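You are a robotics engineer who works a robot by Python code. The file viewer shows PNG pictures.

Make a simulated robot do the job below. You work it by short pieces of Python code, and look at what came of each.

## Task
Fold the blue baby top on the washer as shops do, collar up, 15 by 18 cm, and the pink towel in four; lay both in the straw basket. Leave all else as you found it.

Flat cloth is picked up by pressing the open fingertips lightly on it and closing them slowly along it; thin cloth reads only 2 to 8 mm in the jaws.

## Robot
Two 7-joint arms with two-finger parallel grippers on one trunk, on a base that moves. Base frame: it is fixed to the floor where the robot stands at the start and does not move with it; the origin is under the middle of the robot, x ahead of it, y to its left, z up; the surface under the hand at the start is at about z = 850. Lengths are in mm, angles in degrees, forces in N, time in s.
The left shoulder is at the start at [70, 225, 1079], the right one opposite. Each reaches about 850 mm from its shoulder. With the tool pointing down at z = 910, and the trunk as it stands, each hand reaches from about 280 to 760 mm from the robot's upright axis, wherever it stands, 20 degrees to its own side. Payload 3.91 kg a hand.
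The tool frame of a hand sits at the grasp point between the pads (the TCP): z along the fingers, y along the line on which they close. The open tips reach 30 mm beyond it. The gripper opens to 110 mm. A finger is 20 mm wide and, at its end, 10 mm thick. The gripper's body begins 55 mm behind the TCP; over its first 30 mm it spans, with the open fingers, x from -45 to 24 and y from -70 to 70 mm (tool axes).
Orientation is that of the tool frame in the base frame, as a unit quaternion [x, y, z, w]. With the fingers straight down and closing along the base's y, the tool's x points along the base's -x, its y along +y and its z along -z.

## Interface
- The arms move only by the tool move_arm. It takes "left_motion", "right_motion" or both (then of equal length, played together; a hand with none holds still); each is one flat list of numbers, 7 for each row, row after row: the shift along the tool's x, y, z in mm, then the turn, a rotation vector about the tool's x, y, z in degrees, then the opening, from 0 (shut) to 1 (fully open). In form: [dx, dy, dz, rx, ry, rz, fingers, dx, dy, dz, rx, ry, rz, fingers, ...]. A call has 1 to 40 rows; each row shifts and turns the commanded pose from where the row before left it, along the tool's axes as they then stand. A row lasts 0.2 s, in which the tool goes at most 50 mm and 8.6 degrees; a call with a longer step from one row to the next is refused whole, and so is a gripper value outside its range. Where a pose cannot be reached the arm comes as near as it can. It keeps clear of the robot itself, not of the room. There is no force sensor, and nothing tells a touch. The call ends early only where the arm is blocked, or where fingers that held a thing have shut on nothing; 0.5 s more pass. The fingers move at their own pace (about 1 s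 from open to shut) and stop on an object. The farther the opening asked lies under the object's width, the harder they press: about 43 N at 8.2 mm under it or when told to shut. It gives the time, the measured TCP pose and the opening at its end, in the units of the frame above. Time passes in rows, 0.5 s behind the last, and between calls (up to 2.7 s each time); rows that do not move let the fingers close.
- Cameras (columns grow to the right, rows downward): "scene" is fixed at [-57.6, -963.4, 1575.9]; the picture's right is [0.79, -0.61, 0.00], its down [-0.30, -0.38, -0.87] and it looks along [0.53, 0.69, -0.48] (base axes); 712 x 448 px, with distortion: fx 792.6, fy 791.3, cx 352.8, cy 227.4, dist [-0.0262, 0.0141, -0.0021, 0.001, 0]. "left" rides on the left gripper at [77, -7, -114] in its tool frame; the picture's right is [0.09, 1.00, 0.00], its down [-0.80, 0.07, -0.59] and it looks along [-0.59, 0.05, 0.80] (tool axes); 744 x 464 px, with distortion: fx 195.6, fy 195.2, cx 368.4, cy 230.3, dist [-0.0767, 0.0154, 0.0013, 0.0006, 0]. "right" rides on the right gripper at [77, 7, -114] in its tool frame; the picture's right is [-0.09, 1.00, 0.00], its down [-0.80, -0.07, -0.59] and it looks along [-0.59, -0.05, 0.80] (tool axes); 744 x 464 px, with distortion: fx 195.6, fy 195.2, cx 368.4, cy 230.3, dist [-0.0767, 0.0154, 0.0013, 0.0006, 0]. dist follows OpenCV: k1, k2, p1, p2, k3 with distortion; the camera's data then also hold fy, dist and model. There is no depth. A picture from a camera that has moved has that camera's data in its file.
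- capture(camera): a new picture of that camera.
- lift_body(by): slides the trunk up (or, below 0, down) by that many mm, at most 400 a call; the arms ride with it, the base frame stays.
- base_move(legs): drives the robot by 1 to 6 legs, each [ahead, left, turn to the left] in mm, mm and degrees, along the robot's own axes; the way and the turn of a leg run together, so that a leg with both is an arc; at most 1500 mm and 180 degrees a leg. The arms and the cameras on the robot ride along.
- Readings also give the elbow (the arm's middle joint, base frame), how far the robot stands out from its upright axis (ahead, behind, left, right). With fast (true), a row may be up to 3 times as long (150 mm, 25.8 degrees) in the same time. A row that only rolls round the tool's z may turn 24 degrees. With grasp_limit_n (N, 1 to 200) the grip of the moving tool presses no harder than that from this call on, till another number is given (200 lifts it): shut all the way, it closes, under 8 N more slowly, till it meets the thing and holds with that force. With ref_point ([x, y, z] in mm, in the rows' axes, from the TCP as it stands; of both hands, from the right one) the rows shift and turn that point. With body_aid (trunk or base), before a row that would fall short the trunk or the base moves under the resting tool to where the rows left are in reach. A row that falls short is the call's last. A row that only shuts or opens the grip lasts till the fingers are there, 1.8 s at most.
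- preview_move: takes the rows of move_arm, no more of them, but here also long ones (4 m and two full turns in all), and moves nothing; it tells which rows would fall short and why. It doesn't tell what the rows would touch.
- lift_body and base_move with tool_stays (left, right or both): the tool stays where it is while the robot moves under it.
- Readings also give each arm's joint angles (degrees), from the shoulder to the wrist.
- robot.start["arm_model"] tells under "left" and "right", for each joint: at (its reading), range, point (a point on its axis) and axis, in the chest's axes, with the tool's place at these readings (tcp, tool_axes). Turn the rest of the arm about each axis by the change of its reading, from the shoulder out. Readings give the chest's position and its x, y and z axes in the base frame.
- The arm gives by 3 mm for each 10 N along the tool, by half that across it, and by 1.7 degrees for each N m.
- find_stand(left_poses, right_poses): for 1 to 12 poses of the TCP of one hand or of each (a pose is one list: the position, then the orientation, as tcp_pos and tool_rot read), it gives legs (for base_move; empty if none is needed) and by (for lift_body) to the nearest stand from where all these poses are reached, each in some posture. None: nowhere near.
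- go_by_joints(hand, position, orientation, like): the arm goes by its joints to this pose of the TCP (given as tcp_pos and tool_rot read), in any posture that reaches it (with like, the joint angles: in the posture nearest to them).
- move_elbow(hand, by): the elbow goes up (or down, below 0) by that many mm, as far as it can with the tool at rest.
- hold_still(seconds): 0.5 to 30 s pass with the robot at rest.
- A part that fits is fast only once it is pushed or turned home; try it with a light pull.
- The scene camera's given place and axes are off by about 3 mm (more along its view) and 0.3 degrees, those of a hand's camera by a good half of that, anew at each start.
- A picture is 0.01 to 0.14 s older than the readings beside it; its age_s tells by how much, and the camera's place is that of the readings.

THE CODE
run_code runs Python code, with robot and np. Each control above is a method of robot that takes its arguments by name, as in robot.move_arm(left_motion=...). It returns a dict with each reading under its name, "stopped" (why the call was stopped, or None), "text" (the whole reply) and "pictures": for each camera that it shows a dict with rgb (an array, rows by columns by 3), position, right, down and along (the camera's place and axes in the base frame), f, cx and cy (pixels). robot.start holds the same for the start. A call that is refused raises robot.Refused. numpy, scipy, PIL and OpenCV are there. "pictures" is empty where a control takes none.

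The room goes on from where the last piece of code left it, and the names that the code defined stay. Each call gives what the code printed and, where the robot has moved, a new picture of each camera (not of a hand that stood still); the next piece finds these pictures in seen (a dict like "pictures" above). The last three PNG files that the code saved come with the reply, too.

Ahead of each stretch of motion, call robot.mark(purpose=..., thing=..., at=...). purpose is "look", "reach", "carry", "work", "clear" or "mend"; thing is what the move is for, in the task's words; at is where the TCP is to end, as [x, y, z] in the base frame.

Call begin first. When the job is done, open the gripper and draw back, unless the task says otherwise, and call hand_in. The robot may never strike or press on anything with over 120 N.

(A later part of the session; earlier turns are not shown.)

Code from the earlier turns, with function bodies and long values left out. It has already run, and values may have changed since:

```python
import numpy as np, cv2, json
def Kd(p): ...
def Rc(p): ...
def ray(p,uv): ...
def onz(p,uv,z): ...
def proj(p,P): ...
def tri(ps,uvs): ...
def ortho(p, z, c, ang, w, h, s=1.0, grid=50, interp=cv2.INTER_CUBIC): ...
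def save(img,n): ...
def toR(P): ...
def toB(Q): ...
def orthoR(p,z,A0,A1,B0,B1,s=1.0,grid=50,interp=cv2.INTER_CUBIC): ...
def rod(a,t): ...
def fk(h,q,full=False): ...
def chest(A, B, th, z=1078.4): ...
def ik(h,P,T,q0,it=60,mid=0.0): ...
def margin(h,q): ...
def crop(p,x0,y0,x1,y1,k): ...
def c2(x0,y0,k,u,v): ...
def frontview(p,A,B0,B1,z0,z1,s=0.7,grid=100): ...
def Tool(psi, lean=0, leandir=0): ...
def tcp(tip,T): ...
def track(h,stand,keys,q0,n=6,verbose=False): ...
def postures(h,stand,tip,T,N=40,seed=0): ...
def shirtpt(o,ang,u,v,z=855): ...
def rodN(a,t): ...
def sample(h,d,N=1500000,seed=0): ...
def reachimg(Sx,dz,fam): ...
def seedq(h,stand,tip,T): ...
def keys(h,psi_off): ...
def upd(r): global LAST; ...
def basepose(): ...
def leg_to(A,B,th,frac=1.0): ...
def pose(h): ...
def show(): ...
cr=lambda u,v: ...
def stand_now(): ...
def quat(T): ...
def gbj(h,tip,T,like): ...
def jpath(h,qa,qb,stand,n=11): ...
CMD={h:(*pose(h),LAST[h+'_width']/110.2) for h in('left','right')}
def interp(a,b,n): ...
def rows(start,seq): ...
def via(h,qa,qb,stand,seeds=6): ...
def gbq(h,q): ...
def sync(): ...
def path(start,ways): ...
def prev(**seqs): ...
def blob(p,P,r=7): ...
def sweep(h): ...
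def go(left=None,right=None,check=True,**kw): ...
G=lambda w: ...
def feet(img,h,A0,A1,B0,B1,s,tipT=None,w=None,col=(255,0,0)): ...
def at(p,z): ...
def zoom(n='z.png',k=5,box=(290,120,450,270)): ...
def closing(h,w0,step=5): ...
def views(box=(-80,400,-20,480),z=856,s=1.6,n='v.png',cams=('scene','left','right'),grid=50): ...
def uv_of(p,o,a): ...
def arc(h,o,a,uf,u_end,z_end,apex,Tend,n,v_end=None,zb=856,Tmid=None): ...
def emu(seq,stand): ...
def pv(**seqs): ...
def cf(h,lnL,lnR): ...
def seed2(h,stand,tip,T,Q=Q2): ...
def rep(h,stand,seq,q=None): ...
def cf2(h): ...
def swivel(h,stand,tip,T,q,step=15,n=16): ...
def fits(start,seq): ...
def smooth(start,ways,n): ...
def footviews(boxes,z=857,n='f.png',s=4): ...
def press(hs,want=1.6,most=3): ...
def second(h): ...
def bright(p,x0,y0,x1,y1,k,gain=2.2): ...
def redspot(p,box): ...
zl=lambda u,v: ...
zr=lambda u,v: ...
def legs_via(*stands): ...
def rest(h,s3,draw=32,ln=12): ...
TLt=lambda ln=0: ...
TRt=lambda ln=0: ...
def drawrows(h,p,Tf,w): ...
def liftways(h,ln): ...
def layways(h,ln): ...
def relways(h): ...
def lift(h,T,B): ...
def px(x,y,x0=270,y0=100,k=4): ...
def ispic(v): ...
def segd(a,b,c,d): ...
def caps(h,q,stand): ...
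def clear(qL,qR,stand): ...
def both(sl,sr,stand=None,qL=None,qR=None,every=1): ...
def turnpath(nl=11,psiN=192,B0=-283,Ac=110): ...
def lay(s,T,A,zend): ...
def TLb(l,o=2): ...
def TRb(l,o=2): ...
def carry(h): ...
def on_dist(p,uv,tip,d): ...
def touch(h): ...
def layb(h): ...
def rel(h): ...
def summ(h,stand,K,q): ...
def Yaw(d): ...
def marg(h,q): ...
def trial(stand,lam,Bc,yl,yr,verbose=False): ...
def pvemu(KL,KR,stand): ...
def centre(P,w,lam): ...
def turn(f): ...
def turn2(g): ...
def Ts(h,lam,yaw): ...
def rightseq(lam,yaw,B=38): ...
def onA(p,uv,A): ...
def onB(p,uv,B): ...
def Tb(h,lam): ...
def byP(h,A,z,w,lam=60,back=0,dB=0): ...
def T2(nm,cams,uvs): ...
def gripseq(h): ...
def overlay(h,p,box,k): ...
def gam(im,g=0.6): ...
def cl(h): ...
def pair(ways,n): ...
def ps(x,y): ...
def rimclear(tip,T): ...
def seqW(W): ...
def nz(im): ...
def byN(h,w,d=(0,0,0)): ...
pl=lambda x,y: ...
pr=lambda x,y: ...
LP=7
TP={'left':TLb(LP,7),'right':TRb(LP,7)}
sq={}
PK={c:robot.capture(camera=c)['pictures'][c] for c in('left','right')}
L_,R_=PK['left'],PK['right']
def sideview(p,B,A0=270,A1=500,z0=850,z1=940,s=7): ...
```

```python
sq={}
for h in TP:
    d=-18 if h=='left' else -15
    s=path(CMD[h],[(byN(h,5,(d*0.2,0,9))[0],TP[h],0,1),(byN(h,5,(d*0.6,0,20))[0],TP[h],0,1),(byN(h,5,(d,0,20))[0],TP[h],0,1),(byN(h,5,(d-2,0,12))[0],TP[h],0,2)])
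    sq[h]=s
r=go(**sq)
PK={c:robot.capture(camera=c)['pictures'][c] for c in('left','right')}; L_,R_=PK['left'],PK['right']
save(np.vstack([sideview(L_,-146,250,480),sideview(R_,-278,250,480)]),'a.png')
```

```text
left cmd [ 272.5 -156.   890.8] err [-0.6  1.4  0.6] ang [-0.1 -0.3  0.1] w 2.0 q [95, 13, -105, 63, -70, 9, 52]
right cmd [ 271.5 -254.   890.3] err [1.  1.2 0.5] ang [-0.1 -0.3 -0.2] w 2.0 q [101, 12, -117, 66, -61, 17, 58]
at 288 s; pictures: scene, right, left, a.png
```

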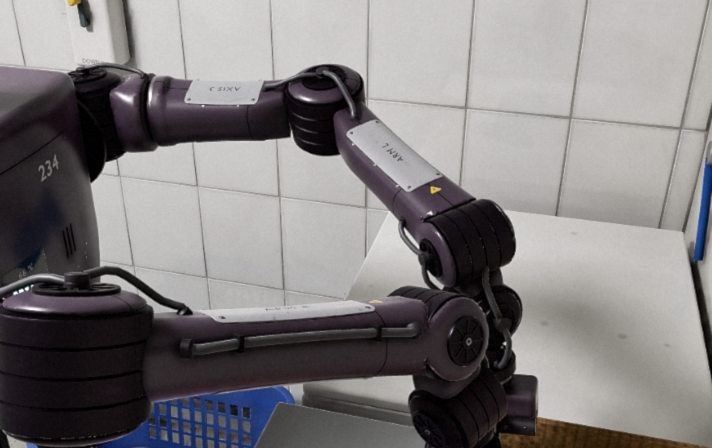

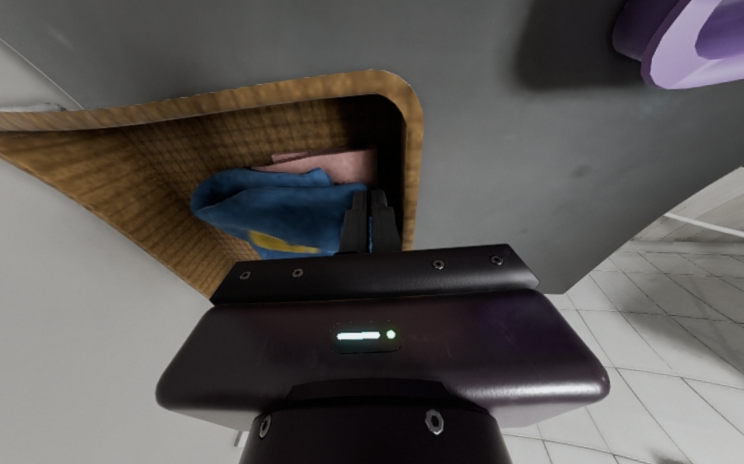

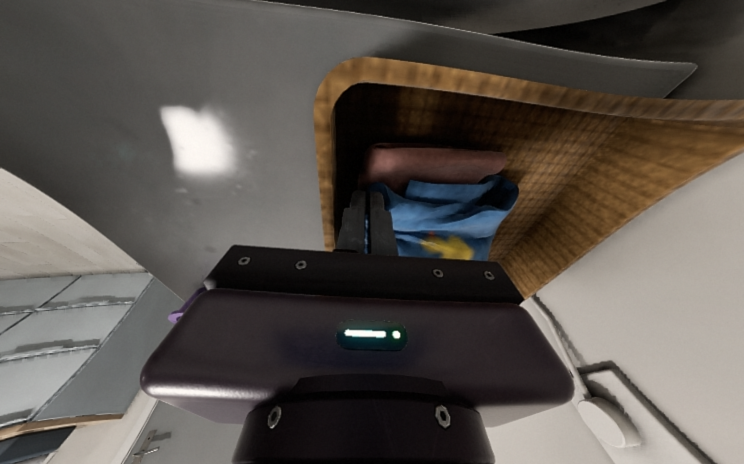

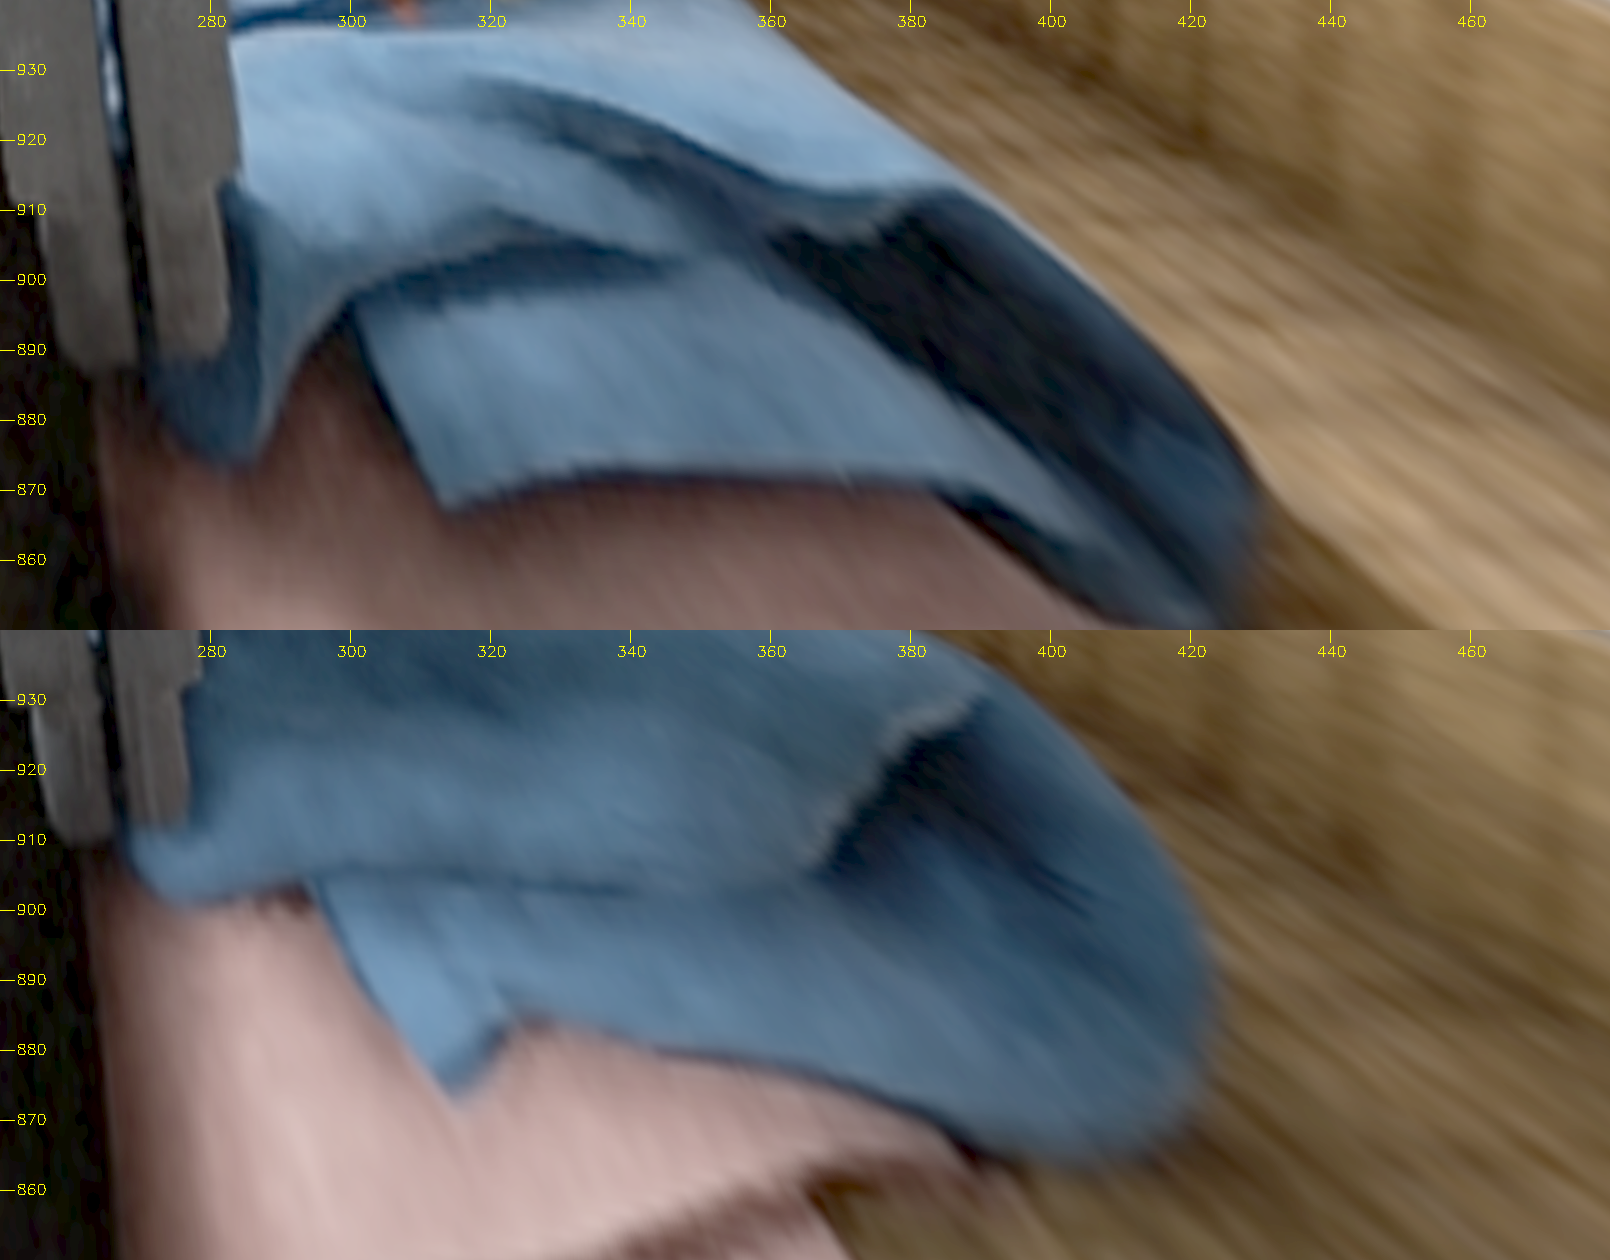

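```python
sq={}
for h in TP:
    c=CMD[h][0].copy(); sg=1 if h=='left' else -1
    s=[(c+[0,0,-2],TP[h],G(14)),(c+[2,0,-2],TP[h],G(16)),(c+[4,0,0],TP[h],G(16)),(c+[4,0,4],TP[h],G(16))]
    s+=smooth(s[-1],[(c+[6,0,35],TP[h],G(16)),([300,-208+sg*54,960],Tb(h,13),G(16)),([345,-210+sg*54,975],Tb(h,20),G(16))],7)
    sq[h]=s
print([rimclear(w[0],w[1]) for w in sq['right']])
robot.mark(purpose='clear',thing='blue baby top',at=toB(tcp(sq['left'][-1][0],sq['left'][-1][1])).tolist())
r=go(**sq)
PK={c:robot.capture(camera=c)['pictures'][c] for c in('left','right')}; L_,R_=PK['left'],PK['right']
save(np.hstack([gam(crop(L_,270,95,450,245,5),0.65),gam(crop(R_,290,85,470,235,5),0.65)]),'z.png')
save(np.hstack([gam(orthoR(PK[c],888,240,500,-340,-80,2.6,50)) for c in('left','right')]),'v.png')
```

```text
[np.float64(38.6), np.float64(38.3), np.float64(40.0), np.float64(43.9), np.float64(57.2), np.float64(73.3), np.float64(86.1), np.float64(91.8), np.float64(94.0), np.float64(94.8), np.float64(93.8)]
left cmd [ 345. -156.  975.] err [-0.2  1.7  0.7] ang [ 0.  -0.1  0.1] w 16.0 q [100, 14, -102, 60, -65, 6, 46]
right cmd [ 345. -264.  975.] err [0.9 1.1 0.5] ang [ 0.1 -0.1  0.2] w 16.0 q [106, 19, -113, 66, -53, 16, 52]
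at 290 s; pictures: scene, right, left, z.png, v.png
```

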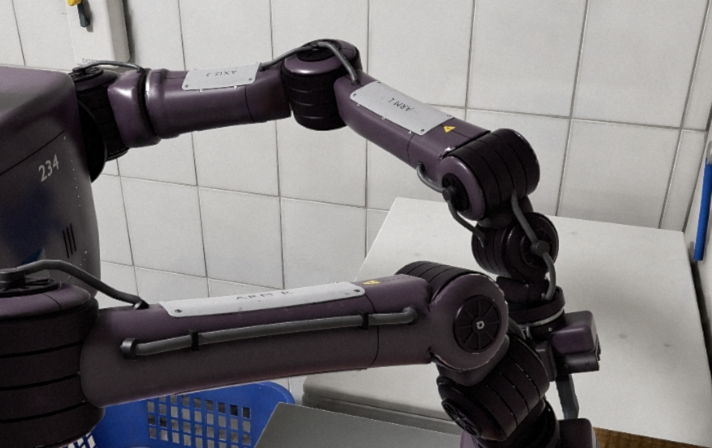

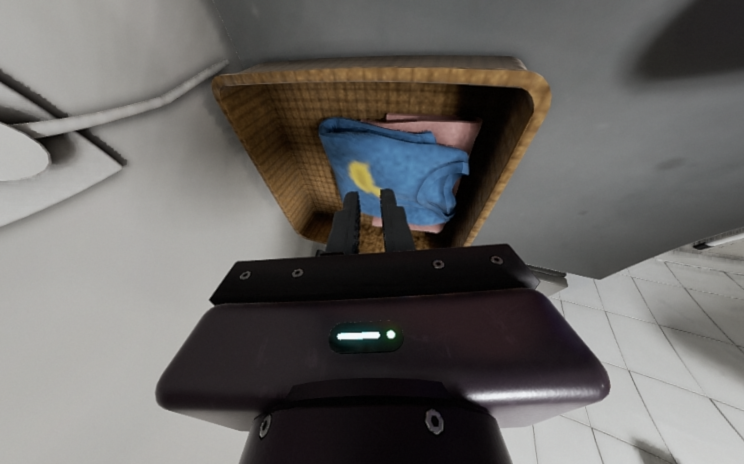

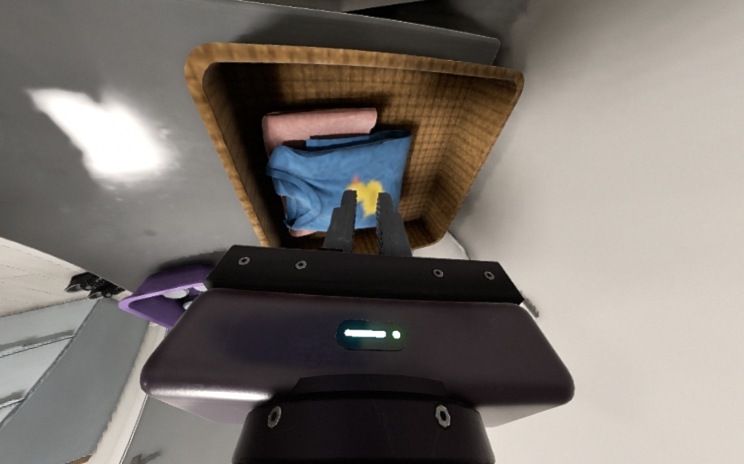

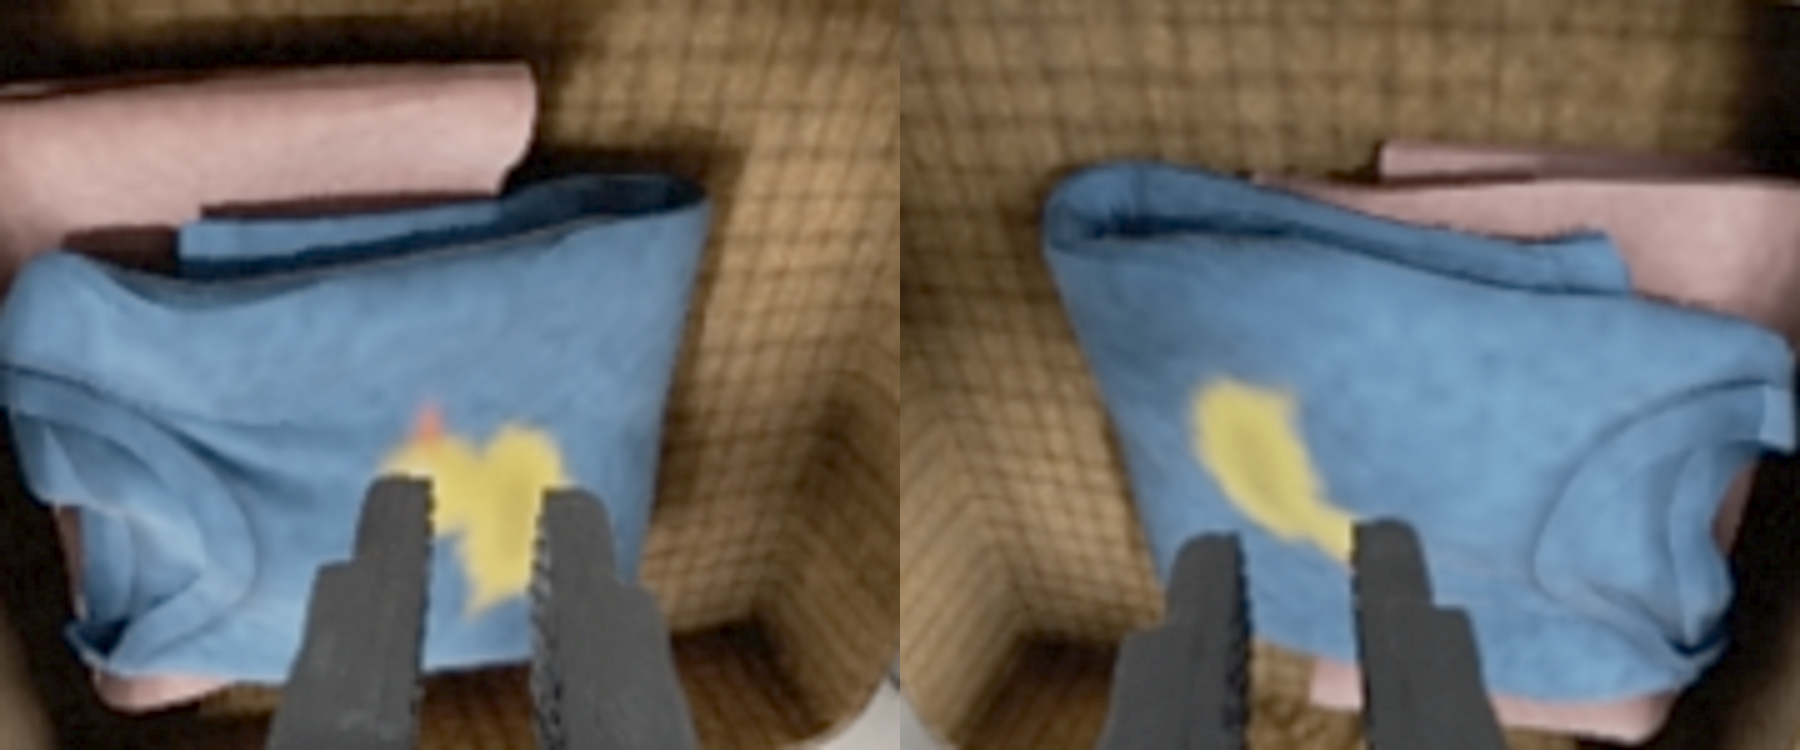

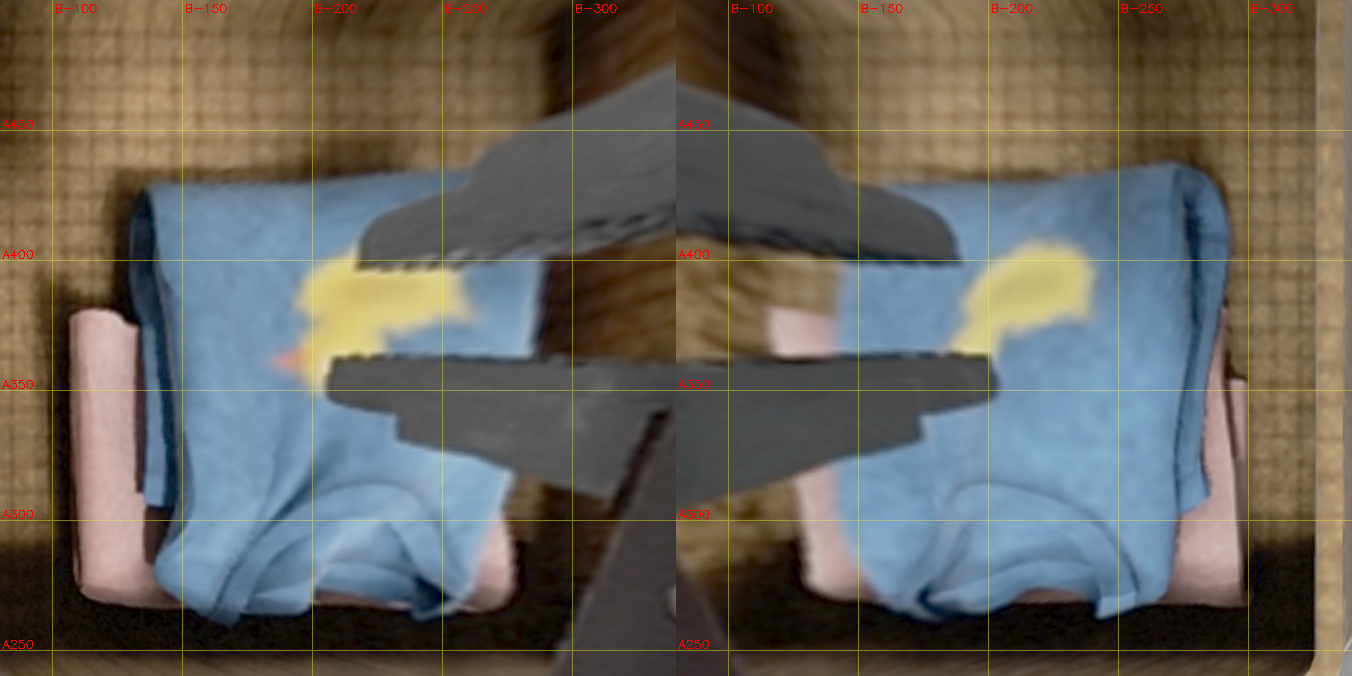

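```python
pl=lambda x,y:(270+x/5-0.5,95+y/5-0.5); pr=lambda x,y:(290+(x-900)/5-0.5,85+y/5-0.5)
T2('collar R pt',[L_,R_],[pl(66,630),pr(1795,450)])
T2('collar front',[L_,R_],[pl(257,555),pr(1535,565)])
T2('duck tail',[L_,R_],[pl(472,610),pr(1295,393)])
T2('towel LF corner',[L_,R_],[pl(533,75),pr(1312,700)])
T2('collar L pt',[L_,R_],[pl(-8,400),pr(1722,630)])
print('fold L',[toR(onz(L_,[pl(710,205)],z)[0]).round(0) for z in (870,878,886)])
print('fold R',[toR(onz(R_,[pr(1042,230)],z)[0]).round(0) for z in (870,878,886,894)])
box=(240,470,-320,-100); s=3.0
zs=np.arange(857,915,1.0)
cost=np.array([cv2.GaussianBlur(((nz(orthoR(L_,z,*box,s,0))-nz(orthoR(R_,z,*box,s,0)))**2).sum(2),(0,0),12) for z in zs]); Z=zs[cost.argmin(0)]
for A in (430,420,410,395,380,330,315,300,285,275): print(A,[int(Z[int((box[1]-A)*s),int((box[3]-B)*s)]) for B in range(-150,-280,-15)])
save(np.vstack([sideview(L_,-143,240,470),sideview(R_,-281,240,470)]),'a.png')
save(np.hstack([gam(crop(L_,250,100,430,250,5),0.6),gam(crop(R_,305,90,485,240,5),0.6)]),'z.png')
```

```text
collar R pt [ 262.  -241.4  886.7] [0.1, 0.1]
collar front [ 312.7 -211.2  904.2] [0.2, 0.2]
duck tail [ 372.6 -247.7  900. ] [0.5, 0.5]
towel LF corner [ 382.8 -110.5  882.3] [0.6, 0.6]
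collar L pt [ 261.  -175.5  878.6] [0.7, 0.7]
fold L [array([ 441., -145.,  870.]), array([ 435., -142.,  878.]), array([ 430., -138.,  886.])]
fold R [array([ 449., -267.,  870.]), array([ 444., -271.,  878.]), array([ 438., -275.,  886.]), array([ 432., -279.,  894.])]
430 [910, 857, 864, 871, 868, 860, 889, 878, 886]
420 [890, 886, 866, 884, 885, 857, 885, 892, 897]
410 [899, 900, 857, 858, 888, 906, 892, 896, 908]
395 [880, 871, 859, 866, 867, 865, 857, 867, 894]
380 [891, 892, 891, 891, 893, 895, 898, 900, 893]
330 [914, 914, 869, 857, 896, 879, 857, 914, 908]
315 [914, 887, 882, 860, 902, 900, 887, 882, 914]
300 [900, 893, 861, 903, 894, 904, 892, 891, 858]
285 [894, 887, 863, 889, 888, 879, 877, 878, 864]
275 [881, 861, 878, 884, 857, 877, 877, 858, 884]
at 290 s; pictures: a.png, z.png
```

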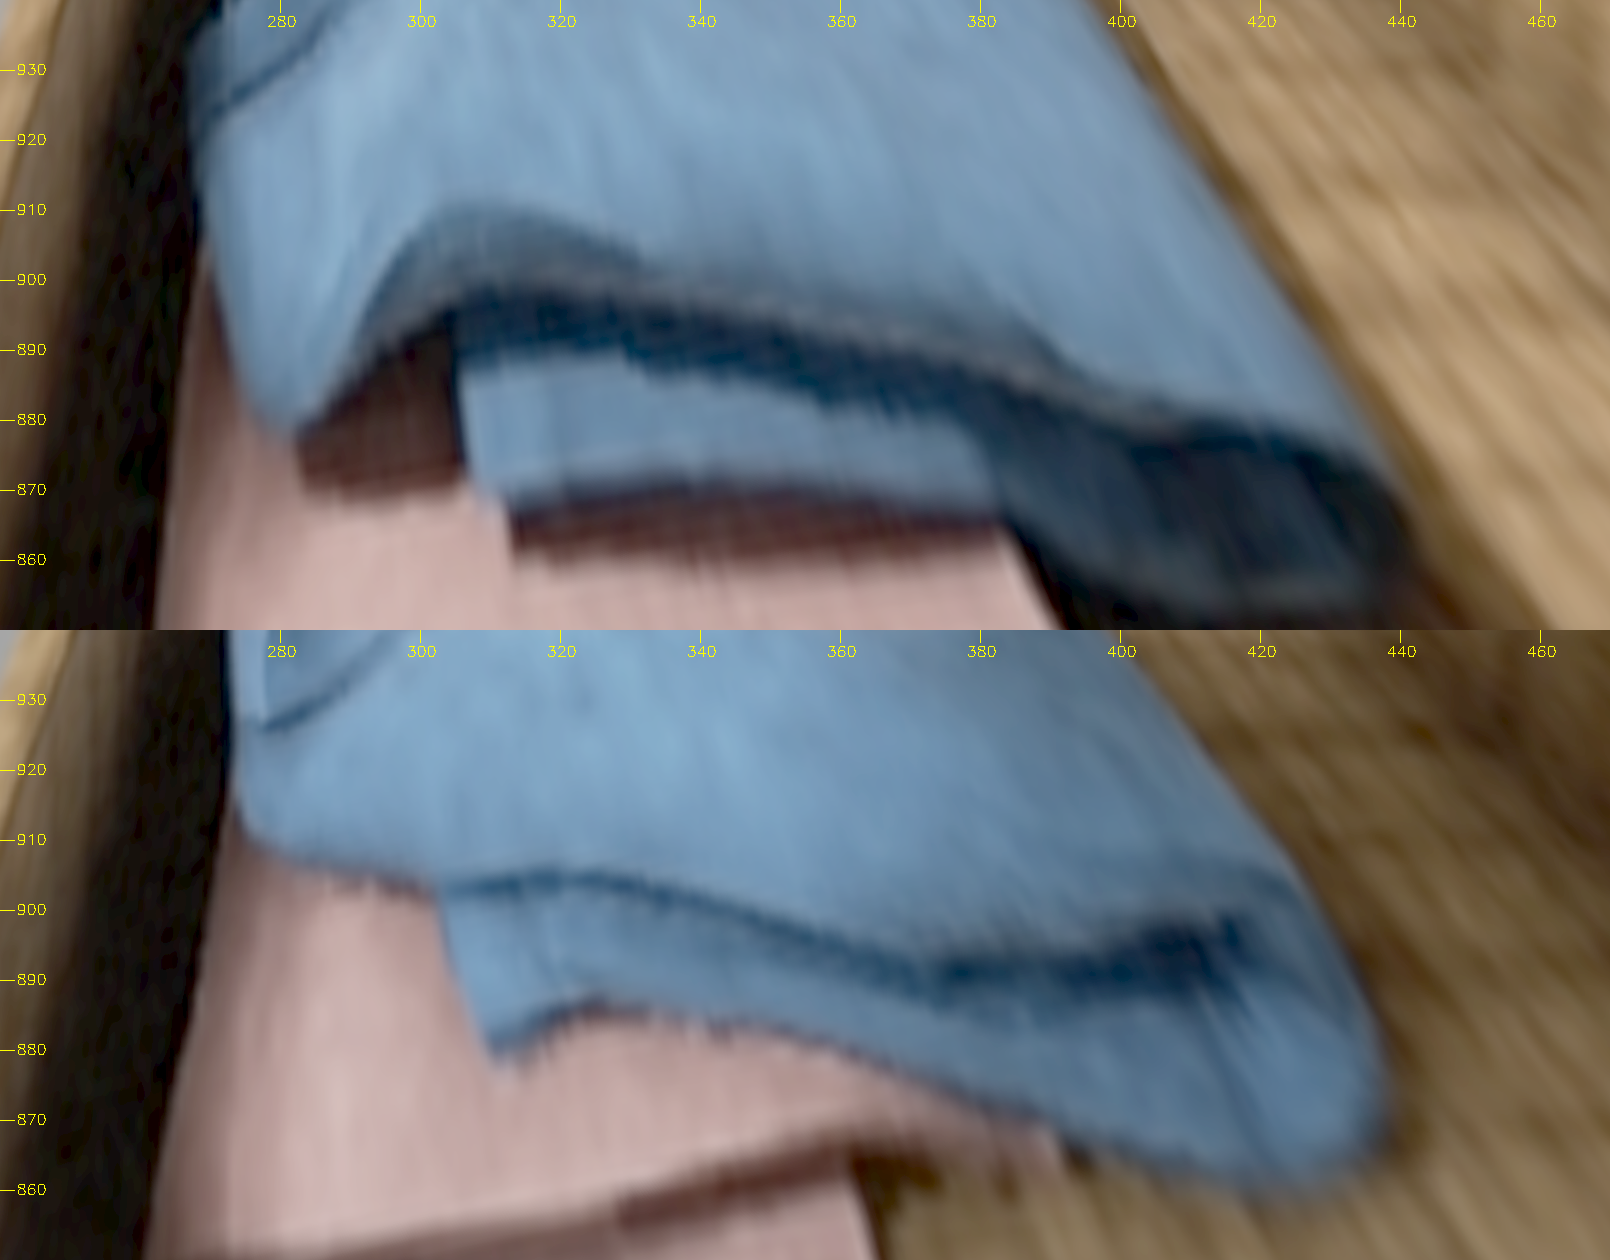

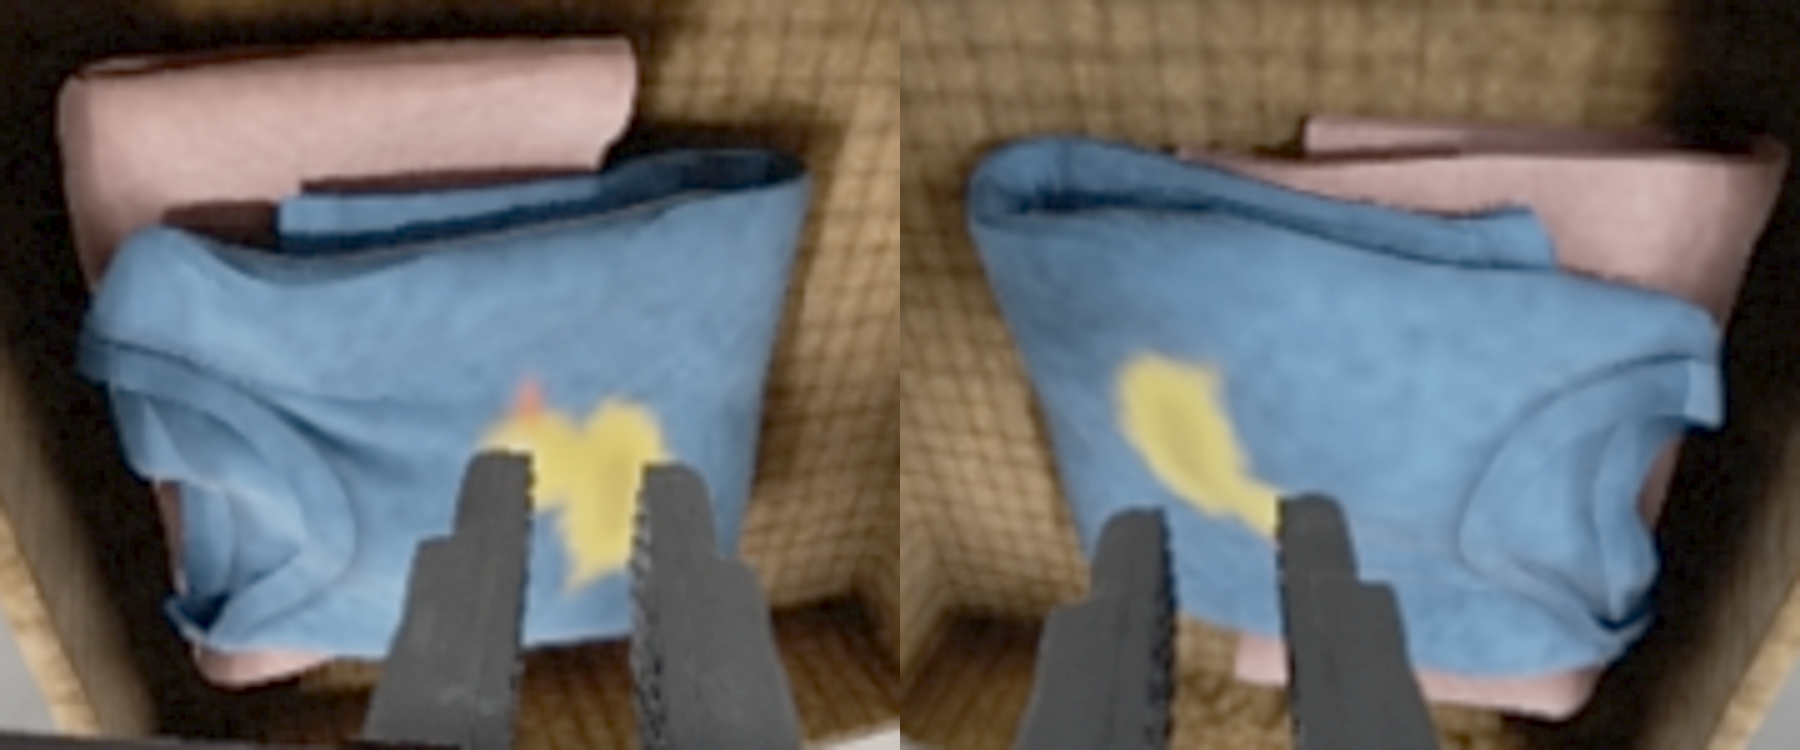

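```python
sq={}
for h,B0,dB in (('left',-166,9),('right',-252,-9)):
    T=TLb(11,10) if h=='left' else TRb(11,12); c=np.array([331.,B0,887.]); g=G(30)
    s=smooth(CMD[h],[(c+[3,0,45],T,g),(c+[0,0,20],T,g)],4)
    s+=path(s[-1],[(c+[0,dB*0.15,0],T,g,2),(c+[0,dB,-3],T,g,3),(c+[0,dB,-6],T,g,1),(c+[0,dB,-6],T,g,1),(c+[-1,dB,18],T,g,2)])
    sg=1 if h=='left' else -1
    s+=smooth(s[-1],[([322,-209+sg*56,945],Tb(h,13),G(36)),([305,-209+sg*62,1000],Tb(h,15),G(50))],4)
    sq[h]=s
both(sq['left'],sq['right'],every=3)
robot.mark(purpose='work',thing='blue baby top',at=toB(tcp([331,-157,881],TLb(11,10))).tolist())
r=go(**sq)
PK={c:robot.capture(camera=c)['pictures'][c] for c in('left','right')}; L_,R_=PK['left'],PK['right']
save(np.hstack([gam(crop(L_,310,90,460,220,6),0.6),gam(crop(R_,280,80,430,210,6),0.6)]),'z.png')
save(np.hstack([gam(orthoR(PK[c],884,240,500,-340,-80,2.6,50)) for c in('left','right')]),'v.png')
```

```text
0 [ 341 -161  961] [ 341 -258  961] [  98    9 -103   50  -66   10   44] 0.0 [ 100   16 -106   57  -61   15   45] 0.0 (60, 'grip', 'grip')
3 [ 331 -166  907] [ 331 -252  907] [  93    2 -107   38  -67   16   40] 0.0 [  93    8 -105   44  -66   15   40] 0.0 (39, 'j5', 'j5')
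6 [ 331 -162  886] [ 331 -256  886] [  90    2 -104   37  -67   13   38] 0.0 [  90    8 -102   43  -66   12   37] 0.0 (41, 'grip', 'grip')
9 [ 331 -157  881] [ 331 -261  881] [  89    3 -103   37  -67   12   37] 0.0 [  89    9 -101   43  -66   11   36] 0.0 (57, 'grip', 'grip')
12 [ 330 -157  905] [ 330 -261  905] [  92    4 -104   40  -68   13   39] 0.0 [  92   10 -102   45  -67   13   38] 0.0 (59, 'grip', 'grip')
15 [ 312 -149  981] [ 312 -269  981] [ 103   14 -105   60  -68   14   48] 0.0 [ 101   21 -102   64  -66   14   46] 0.0 (83, 'grip', 'grip')
16 [ 305 -147 1000] [ 305 -271 1000] [ 106   15 -106   64  -68   15   51] 0.0 [ 104   23 -103   68  -66   15   48] 0.0 (83, 'grip', 'grip')
left cmd [ 305. -147. 1000.] err [0.  0.9 0.5] ang [-0.1  0.1  0. ] w 49.6 q [103, 18, -99, 66, -72, 10, 49]
right cmd [ 305. -271. 1000.] err [ 1.1  0.9 -0.1] ang [ 0.2 -0.1  0. ] w 50.0 q [109, 23, -110, 72, -60, 19, 54]
at 294 s; pictures: scene, right, left, z.png, v.png
```

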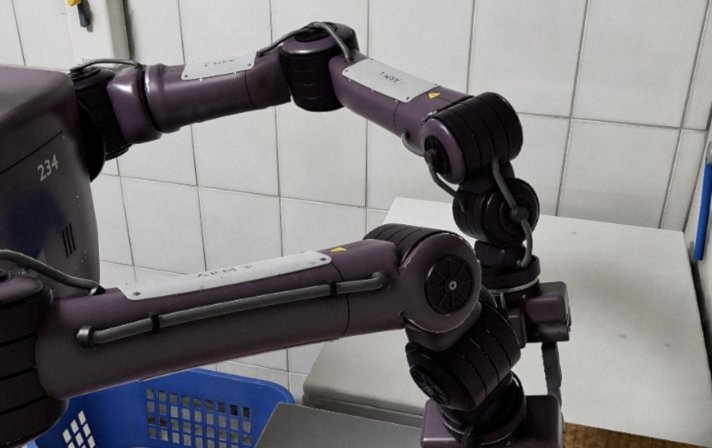

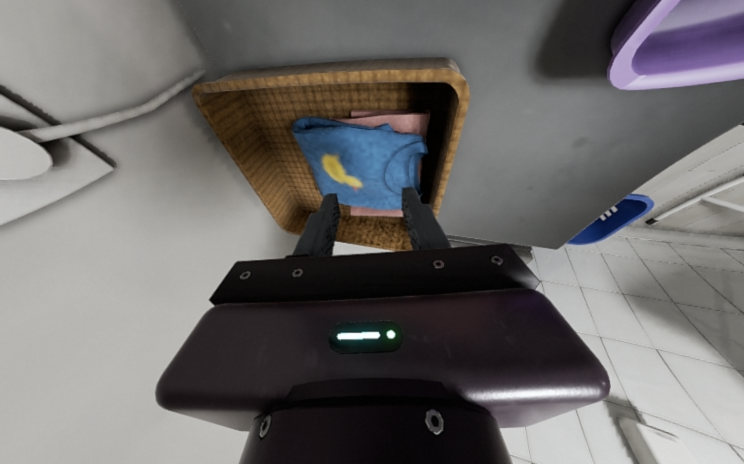

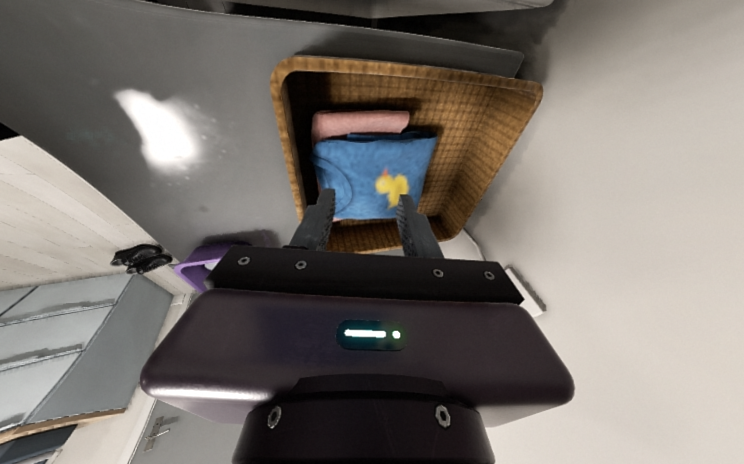

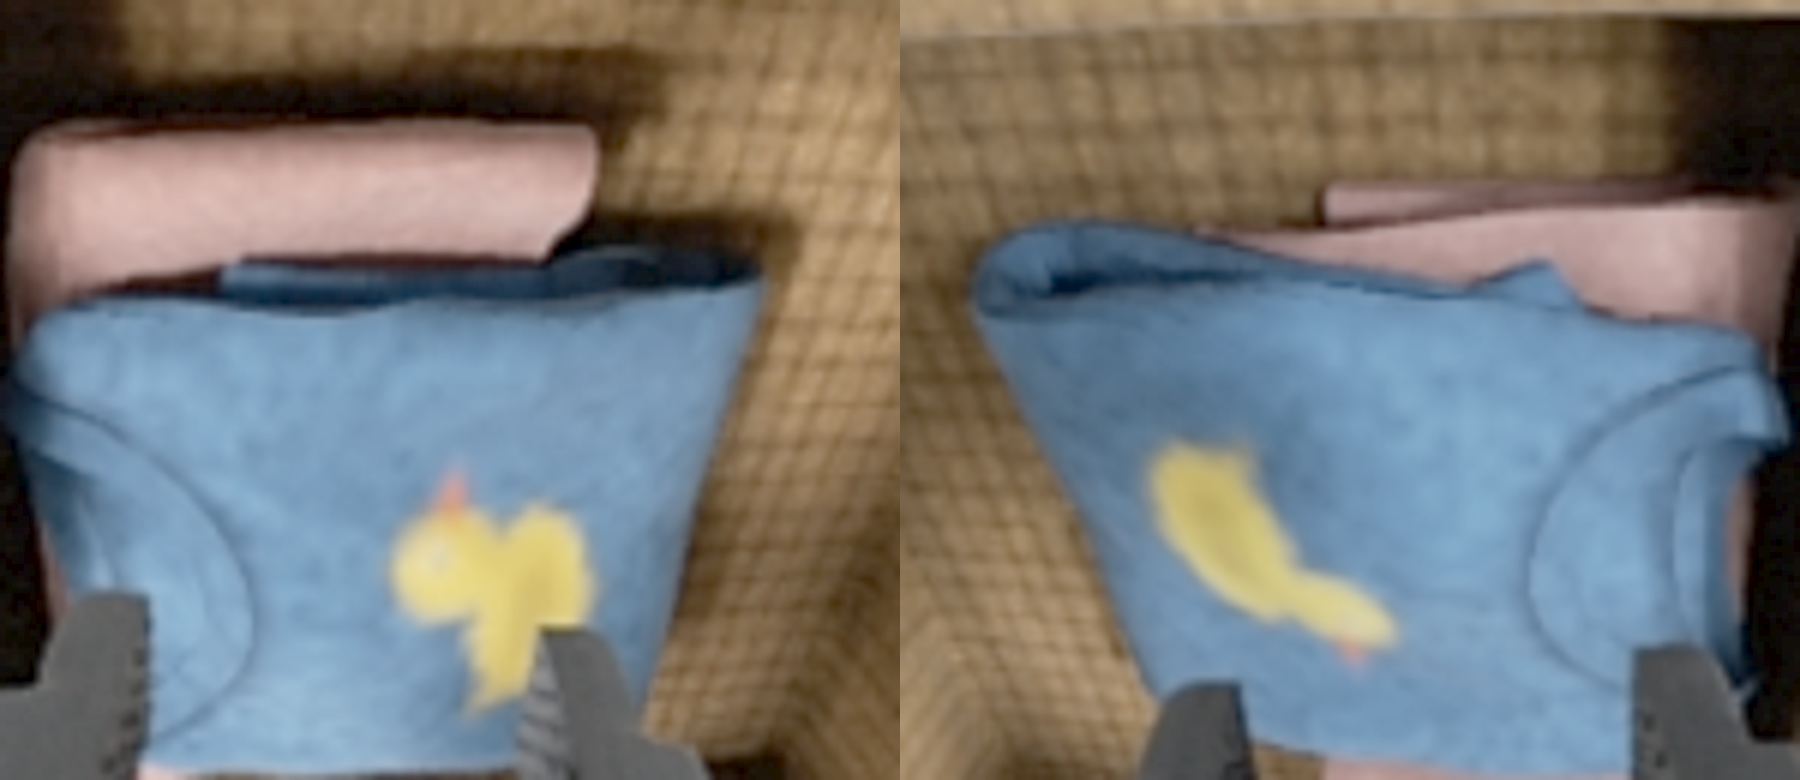

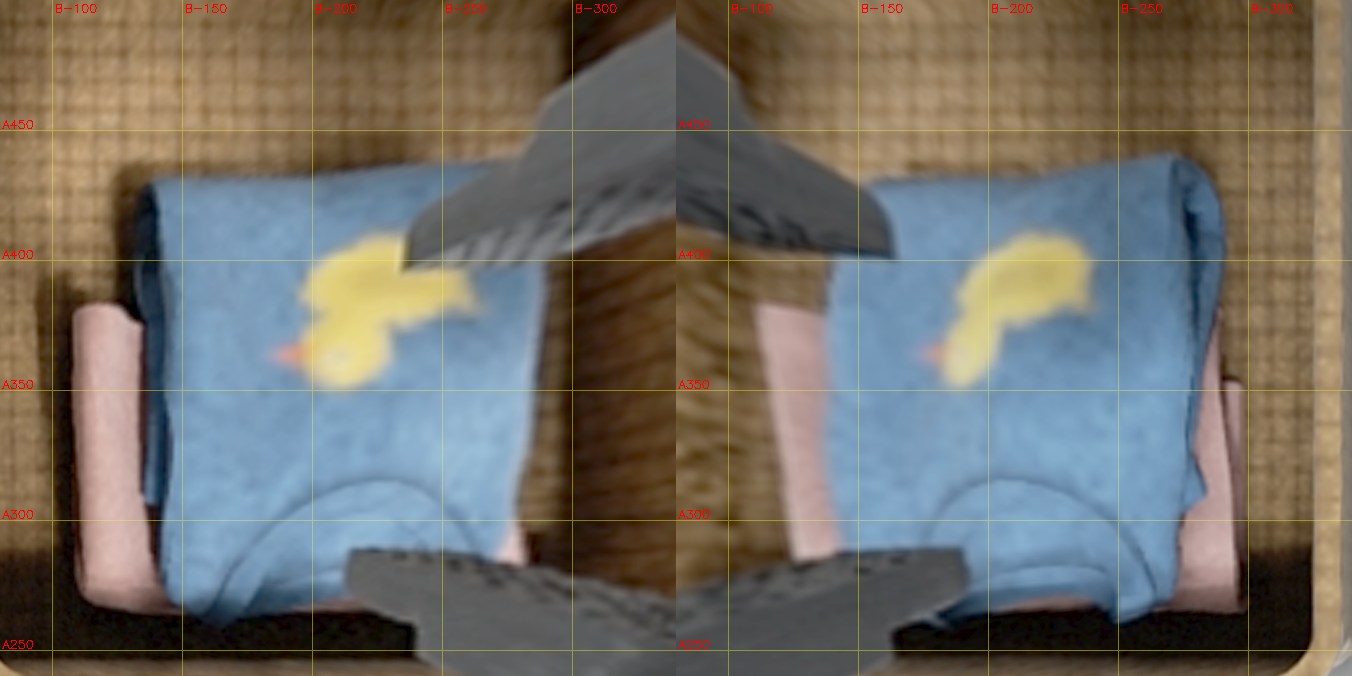

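```python
pl=lambda x,y:(310+x/6-0.5,90+y/6-0.5); pr=lambda x,y:(280+(x-900)/6-0.5,80+y/6-0.5)
T2('collar front',[L_,R_],[pl(255,630),pr(1529,590)])
T2('duck tail',[L_,R_],[pl(470,712),pr(1248,443)])
T2('beak',[L_,R_],[pl(456,470),pr(1357,668)])
T2('eye',[L_,R_],[pl(441,556),pr(1360,620)])
print('collar R pt',[toR(onz(R_,[pr(1788,440)],z)[0]).round(0) for z in (876,886)],'collar L pt',[toR(onz(L_,[pl(0,400)],z)[0]).round(0) for z in (872,880)])
print('fold L',[toR(onz(L_,[pl(766,275)],z)[0]).round(0) for z in (870,878)],'fold R',[toR(onz(R_,[pr(970,295)],z)[0]).round(0) for z in (880,890)])
print('side L',[toR(onz(L_,[pl(630,245)],z)[0]).round(0) for z in (862,868)],'side R',[toR(onz(R_,[pr(1075,220)],z)[0]).round(0) for z in (862,868)])
print('towel',[toR(onz(L_,[pl(x,y)],z)[0]).round(0) for x,y,z in ((590,128,882),(25,145,874))],[toR(onz(R_,[pr(x,y)],z)[0]).round(0) for x,y,z in ((1325,185,861),(1200,230,868),(1797,190,870))])
save(np.hstack([orthoR(L_,903,-20,200,-560,-280,2.5,50),orthoR(R_,903,-20,200,-560,-280,2.5,50)]),'a.png')
```

```text
collar front [ 312.7 -216.6  898.5] [0.0, 0.0]
duck tail [ 373.3 -250.3  898.8] [0.1, 0.1]
beak [ 360.7 -180.5  890.9] [0.1, 0.1]
eye [ 357.1 -200.5  895.8] [1.3, 1.3]
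collar R pt [array([ 261., -245.,  876.]), array([ 261., -250.,  886.])] collar L pt [array([ 260., -168.,  872.]), array([ 260., -164.,  880.])]
fold L [array([ 440., -143.,  870.]), array([ 435., -140.,  878.])] fold R [array([ 443., -273.,  880.]), array([ 435., -278.,  890.])]
side L [array([ 407., -139.,  862.]), array([ 404., -137.,  868.])] side R [array([ 422., -282.,  862.]), array([ 418., -285.,  868.])]
towel [array([ 381., -109.,  882.]), array([ 270., -116.,  874.])] [array([ 361., -289.,  861.]), array([ 389., -282.,  868.]), array([ 266., -293.,  870.])]
at 294 s; pictures: a.png
```

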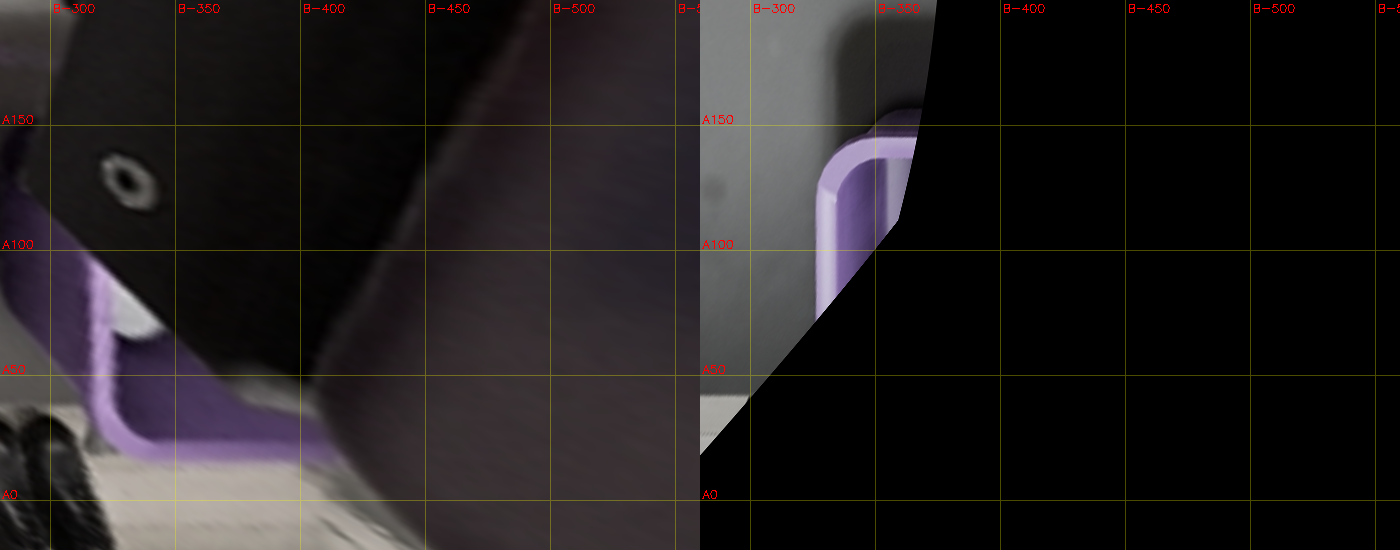

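```python
sq={}
for h,sg in (('left',1),('right',-1)):
    sq[h]=smooth(CMD[h],[([245,-205+sg*78,1045],Tb(h,17),G(80)),([130,-203+sg*110,1085],Tb(h,22),1.0)],8)
robot.mark(purpose='clear',thing='straw basket',at=toB(tcp(sq['left'][-1][0],sq['left'][-1][1])).tolist())
r=go(**sq); show()
PK={c:robot.capture(camera=c)['pictures'][c] for c in('left','right')}
save(np.hstack([gam(orthoR(PK[c],885,-40,560,-560,-20,1.4,50),0.8) for c in('left','right')]),'v.png')
```

```text
left cmd [ 130.  -93. 1085.] err [-0.9  1.2 -0. ] ang [ 0.2 -0.1  0.3] w 109.5 q [129, 46, -104, 122, -72, 11, 77]
right cmd [ 130. -313. 1085.] err [0.3 1.5 0.4] ang [0.2 0.  0.3] w 109.5 q [125, 51, -101, 122, -69, 11, 73]
t 297.0 stopped None base [-346.4 -201.4    0.3] chest z 1208.1
  left tip [ 129.1  -91.8 1085. ] psi 86.1 z [ 0.37 -0.19 -0.91] w 109.5 q [128.8, 46.1, -104.1, 121.7, -71.7, 11.4, 76.6] elbow [-104.  224. 1344.]
  right tip [ 130.3 -311.5 1085.4] psi 276.4 z [ 0.36  0.28 -0.89] w 109.5 q [125.2, 51.4, -101.1, 122.5, -69.4, 11.3, 73.1] elbow [-108. -650. 1322.]
at 297 s; pictures: scene, right, left, v.png
```

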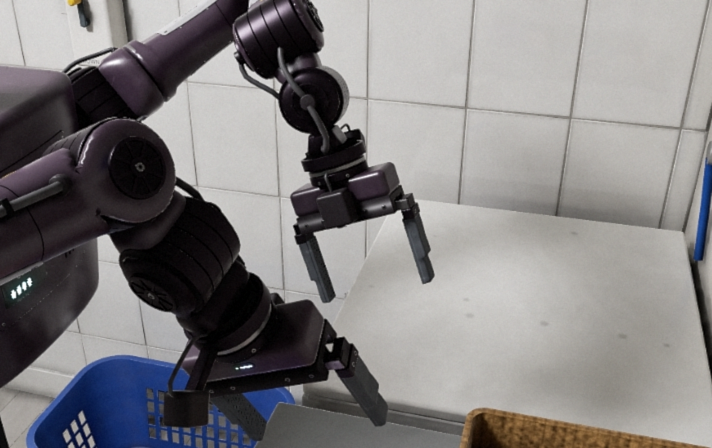

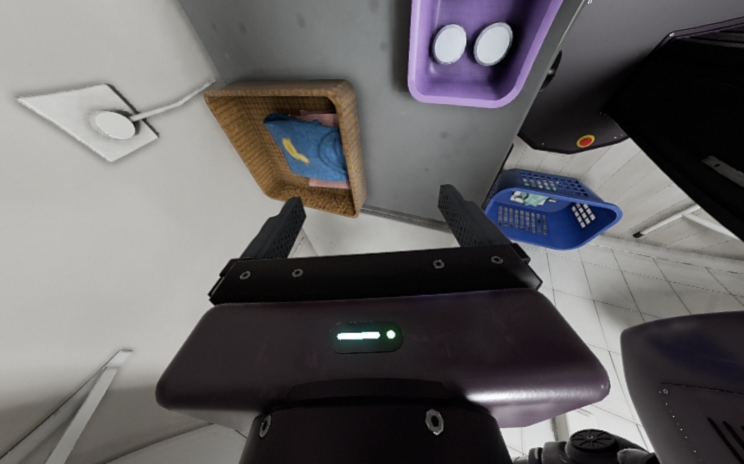

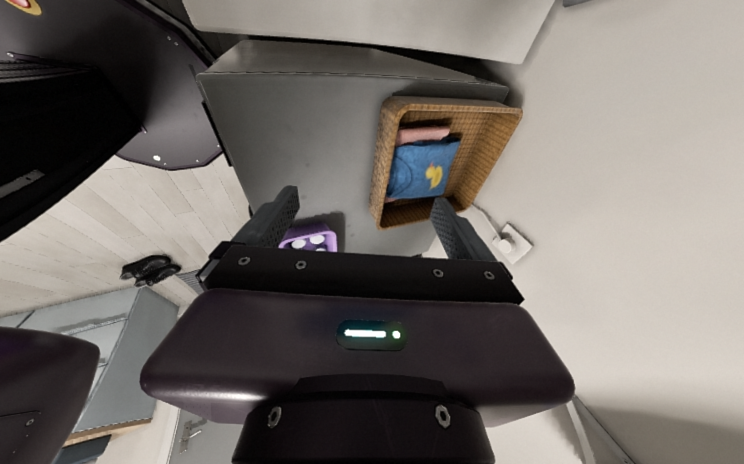

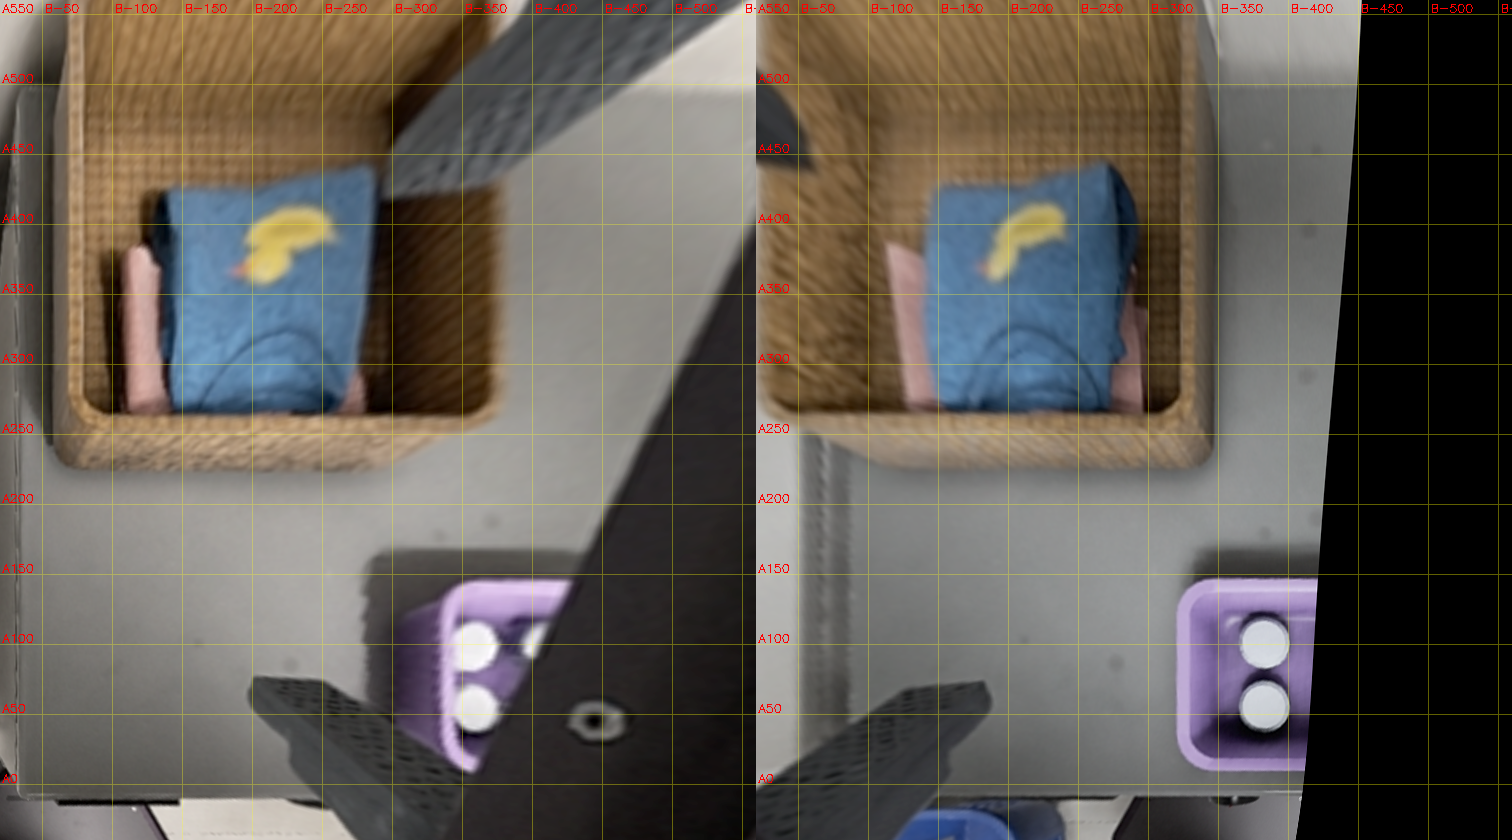

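Request:
hand_in()

```text
Handed in.
```

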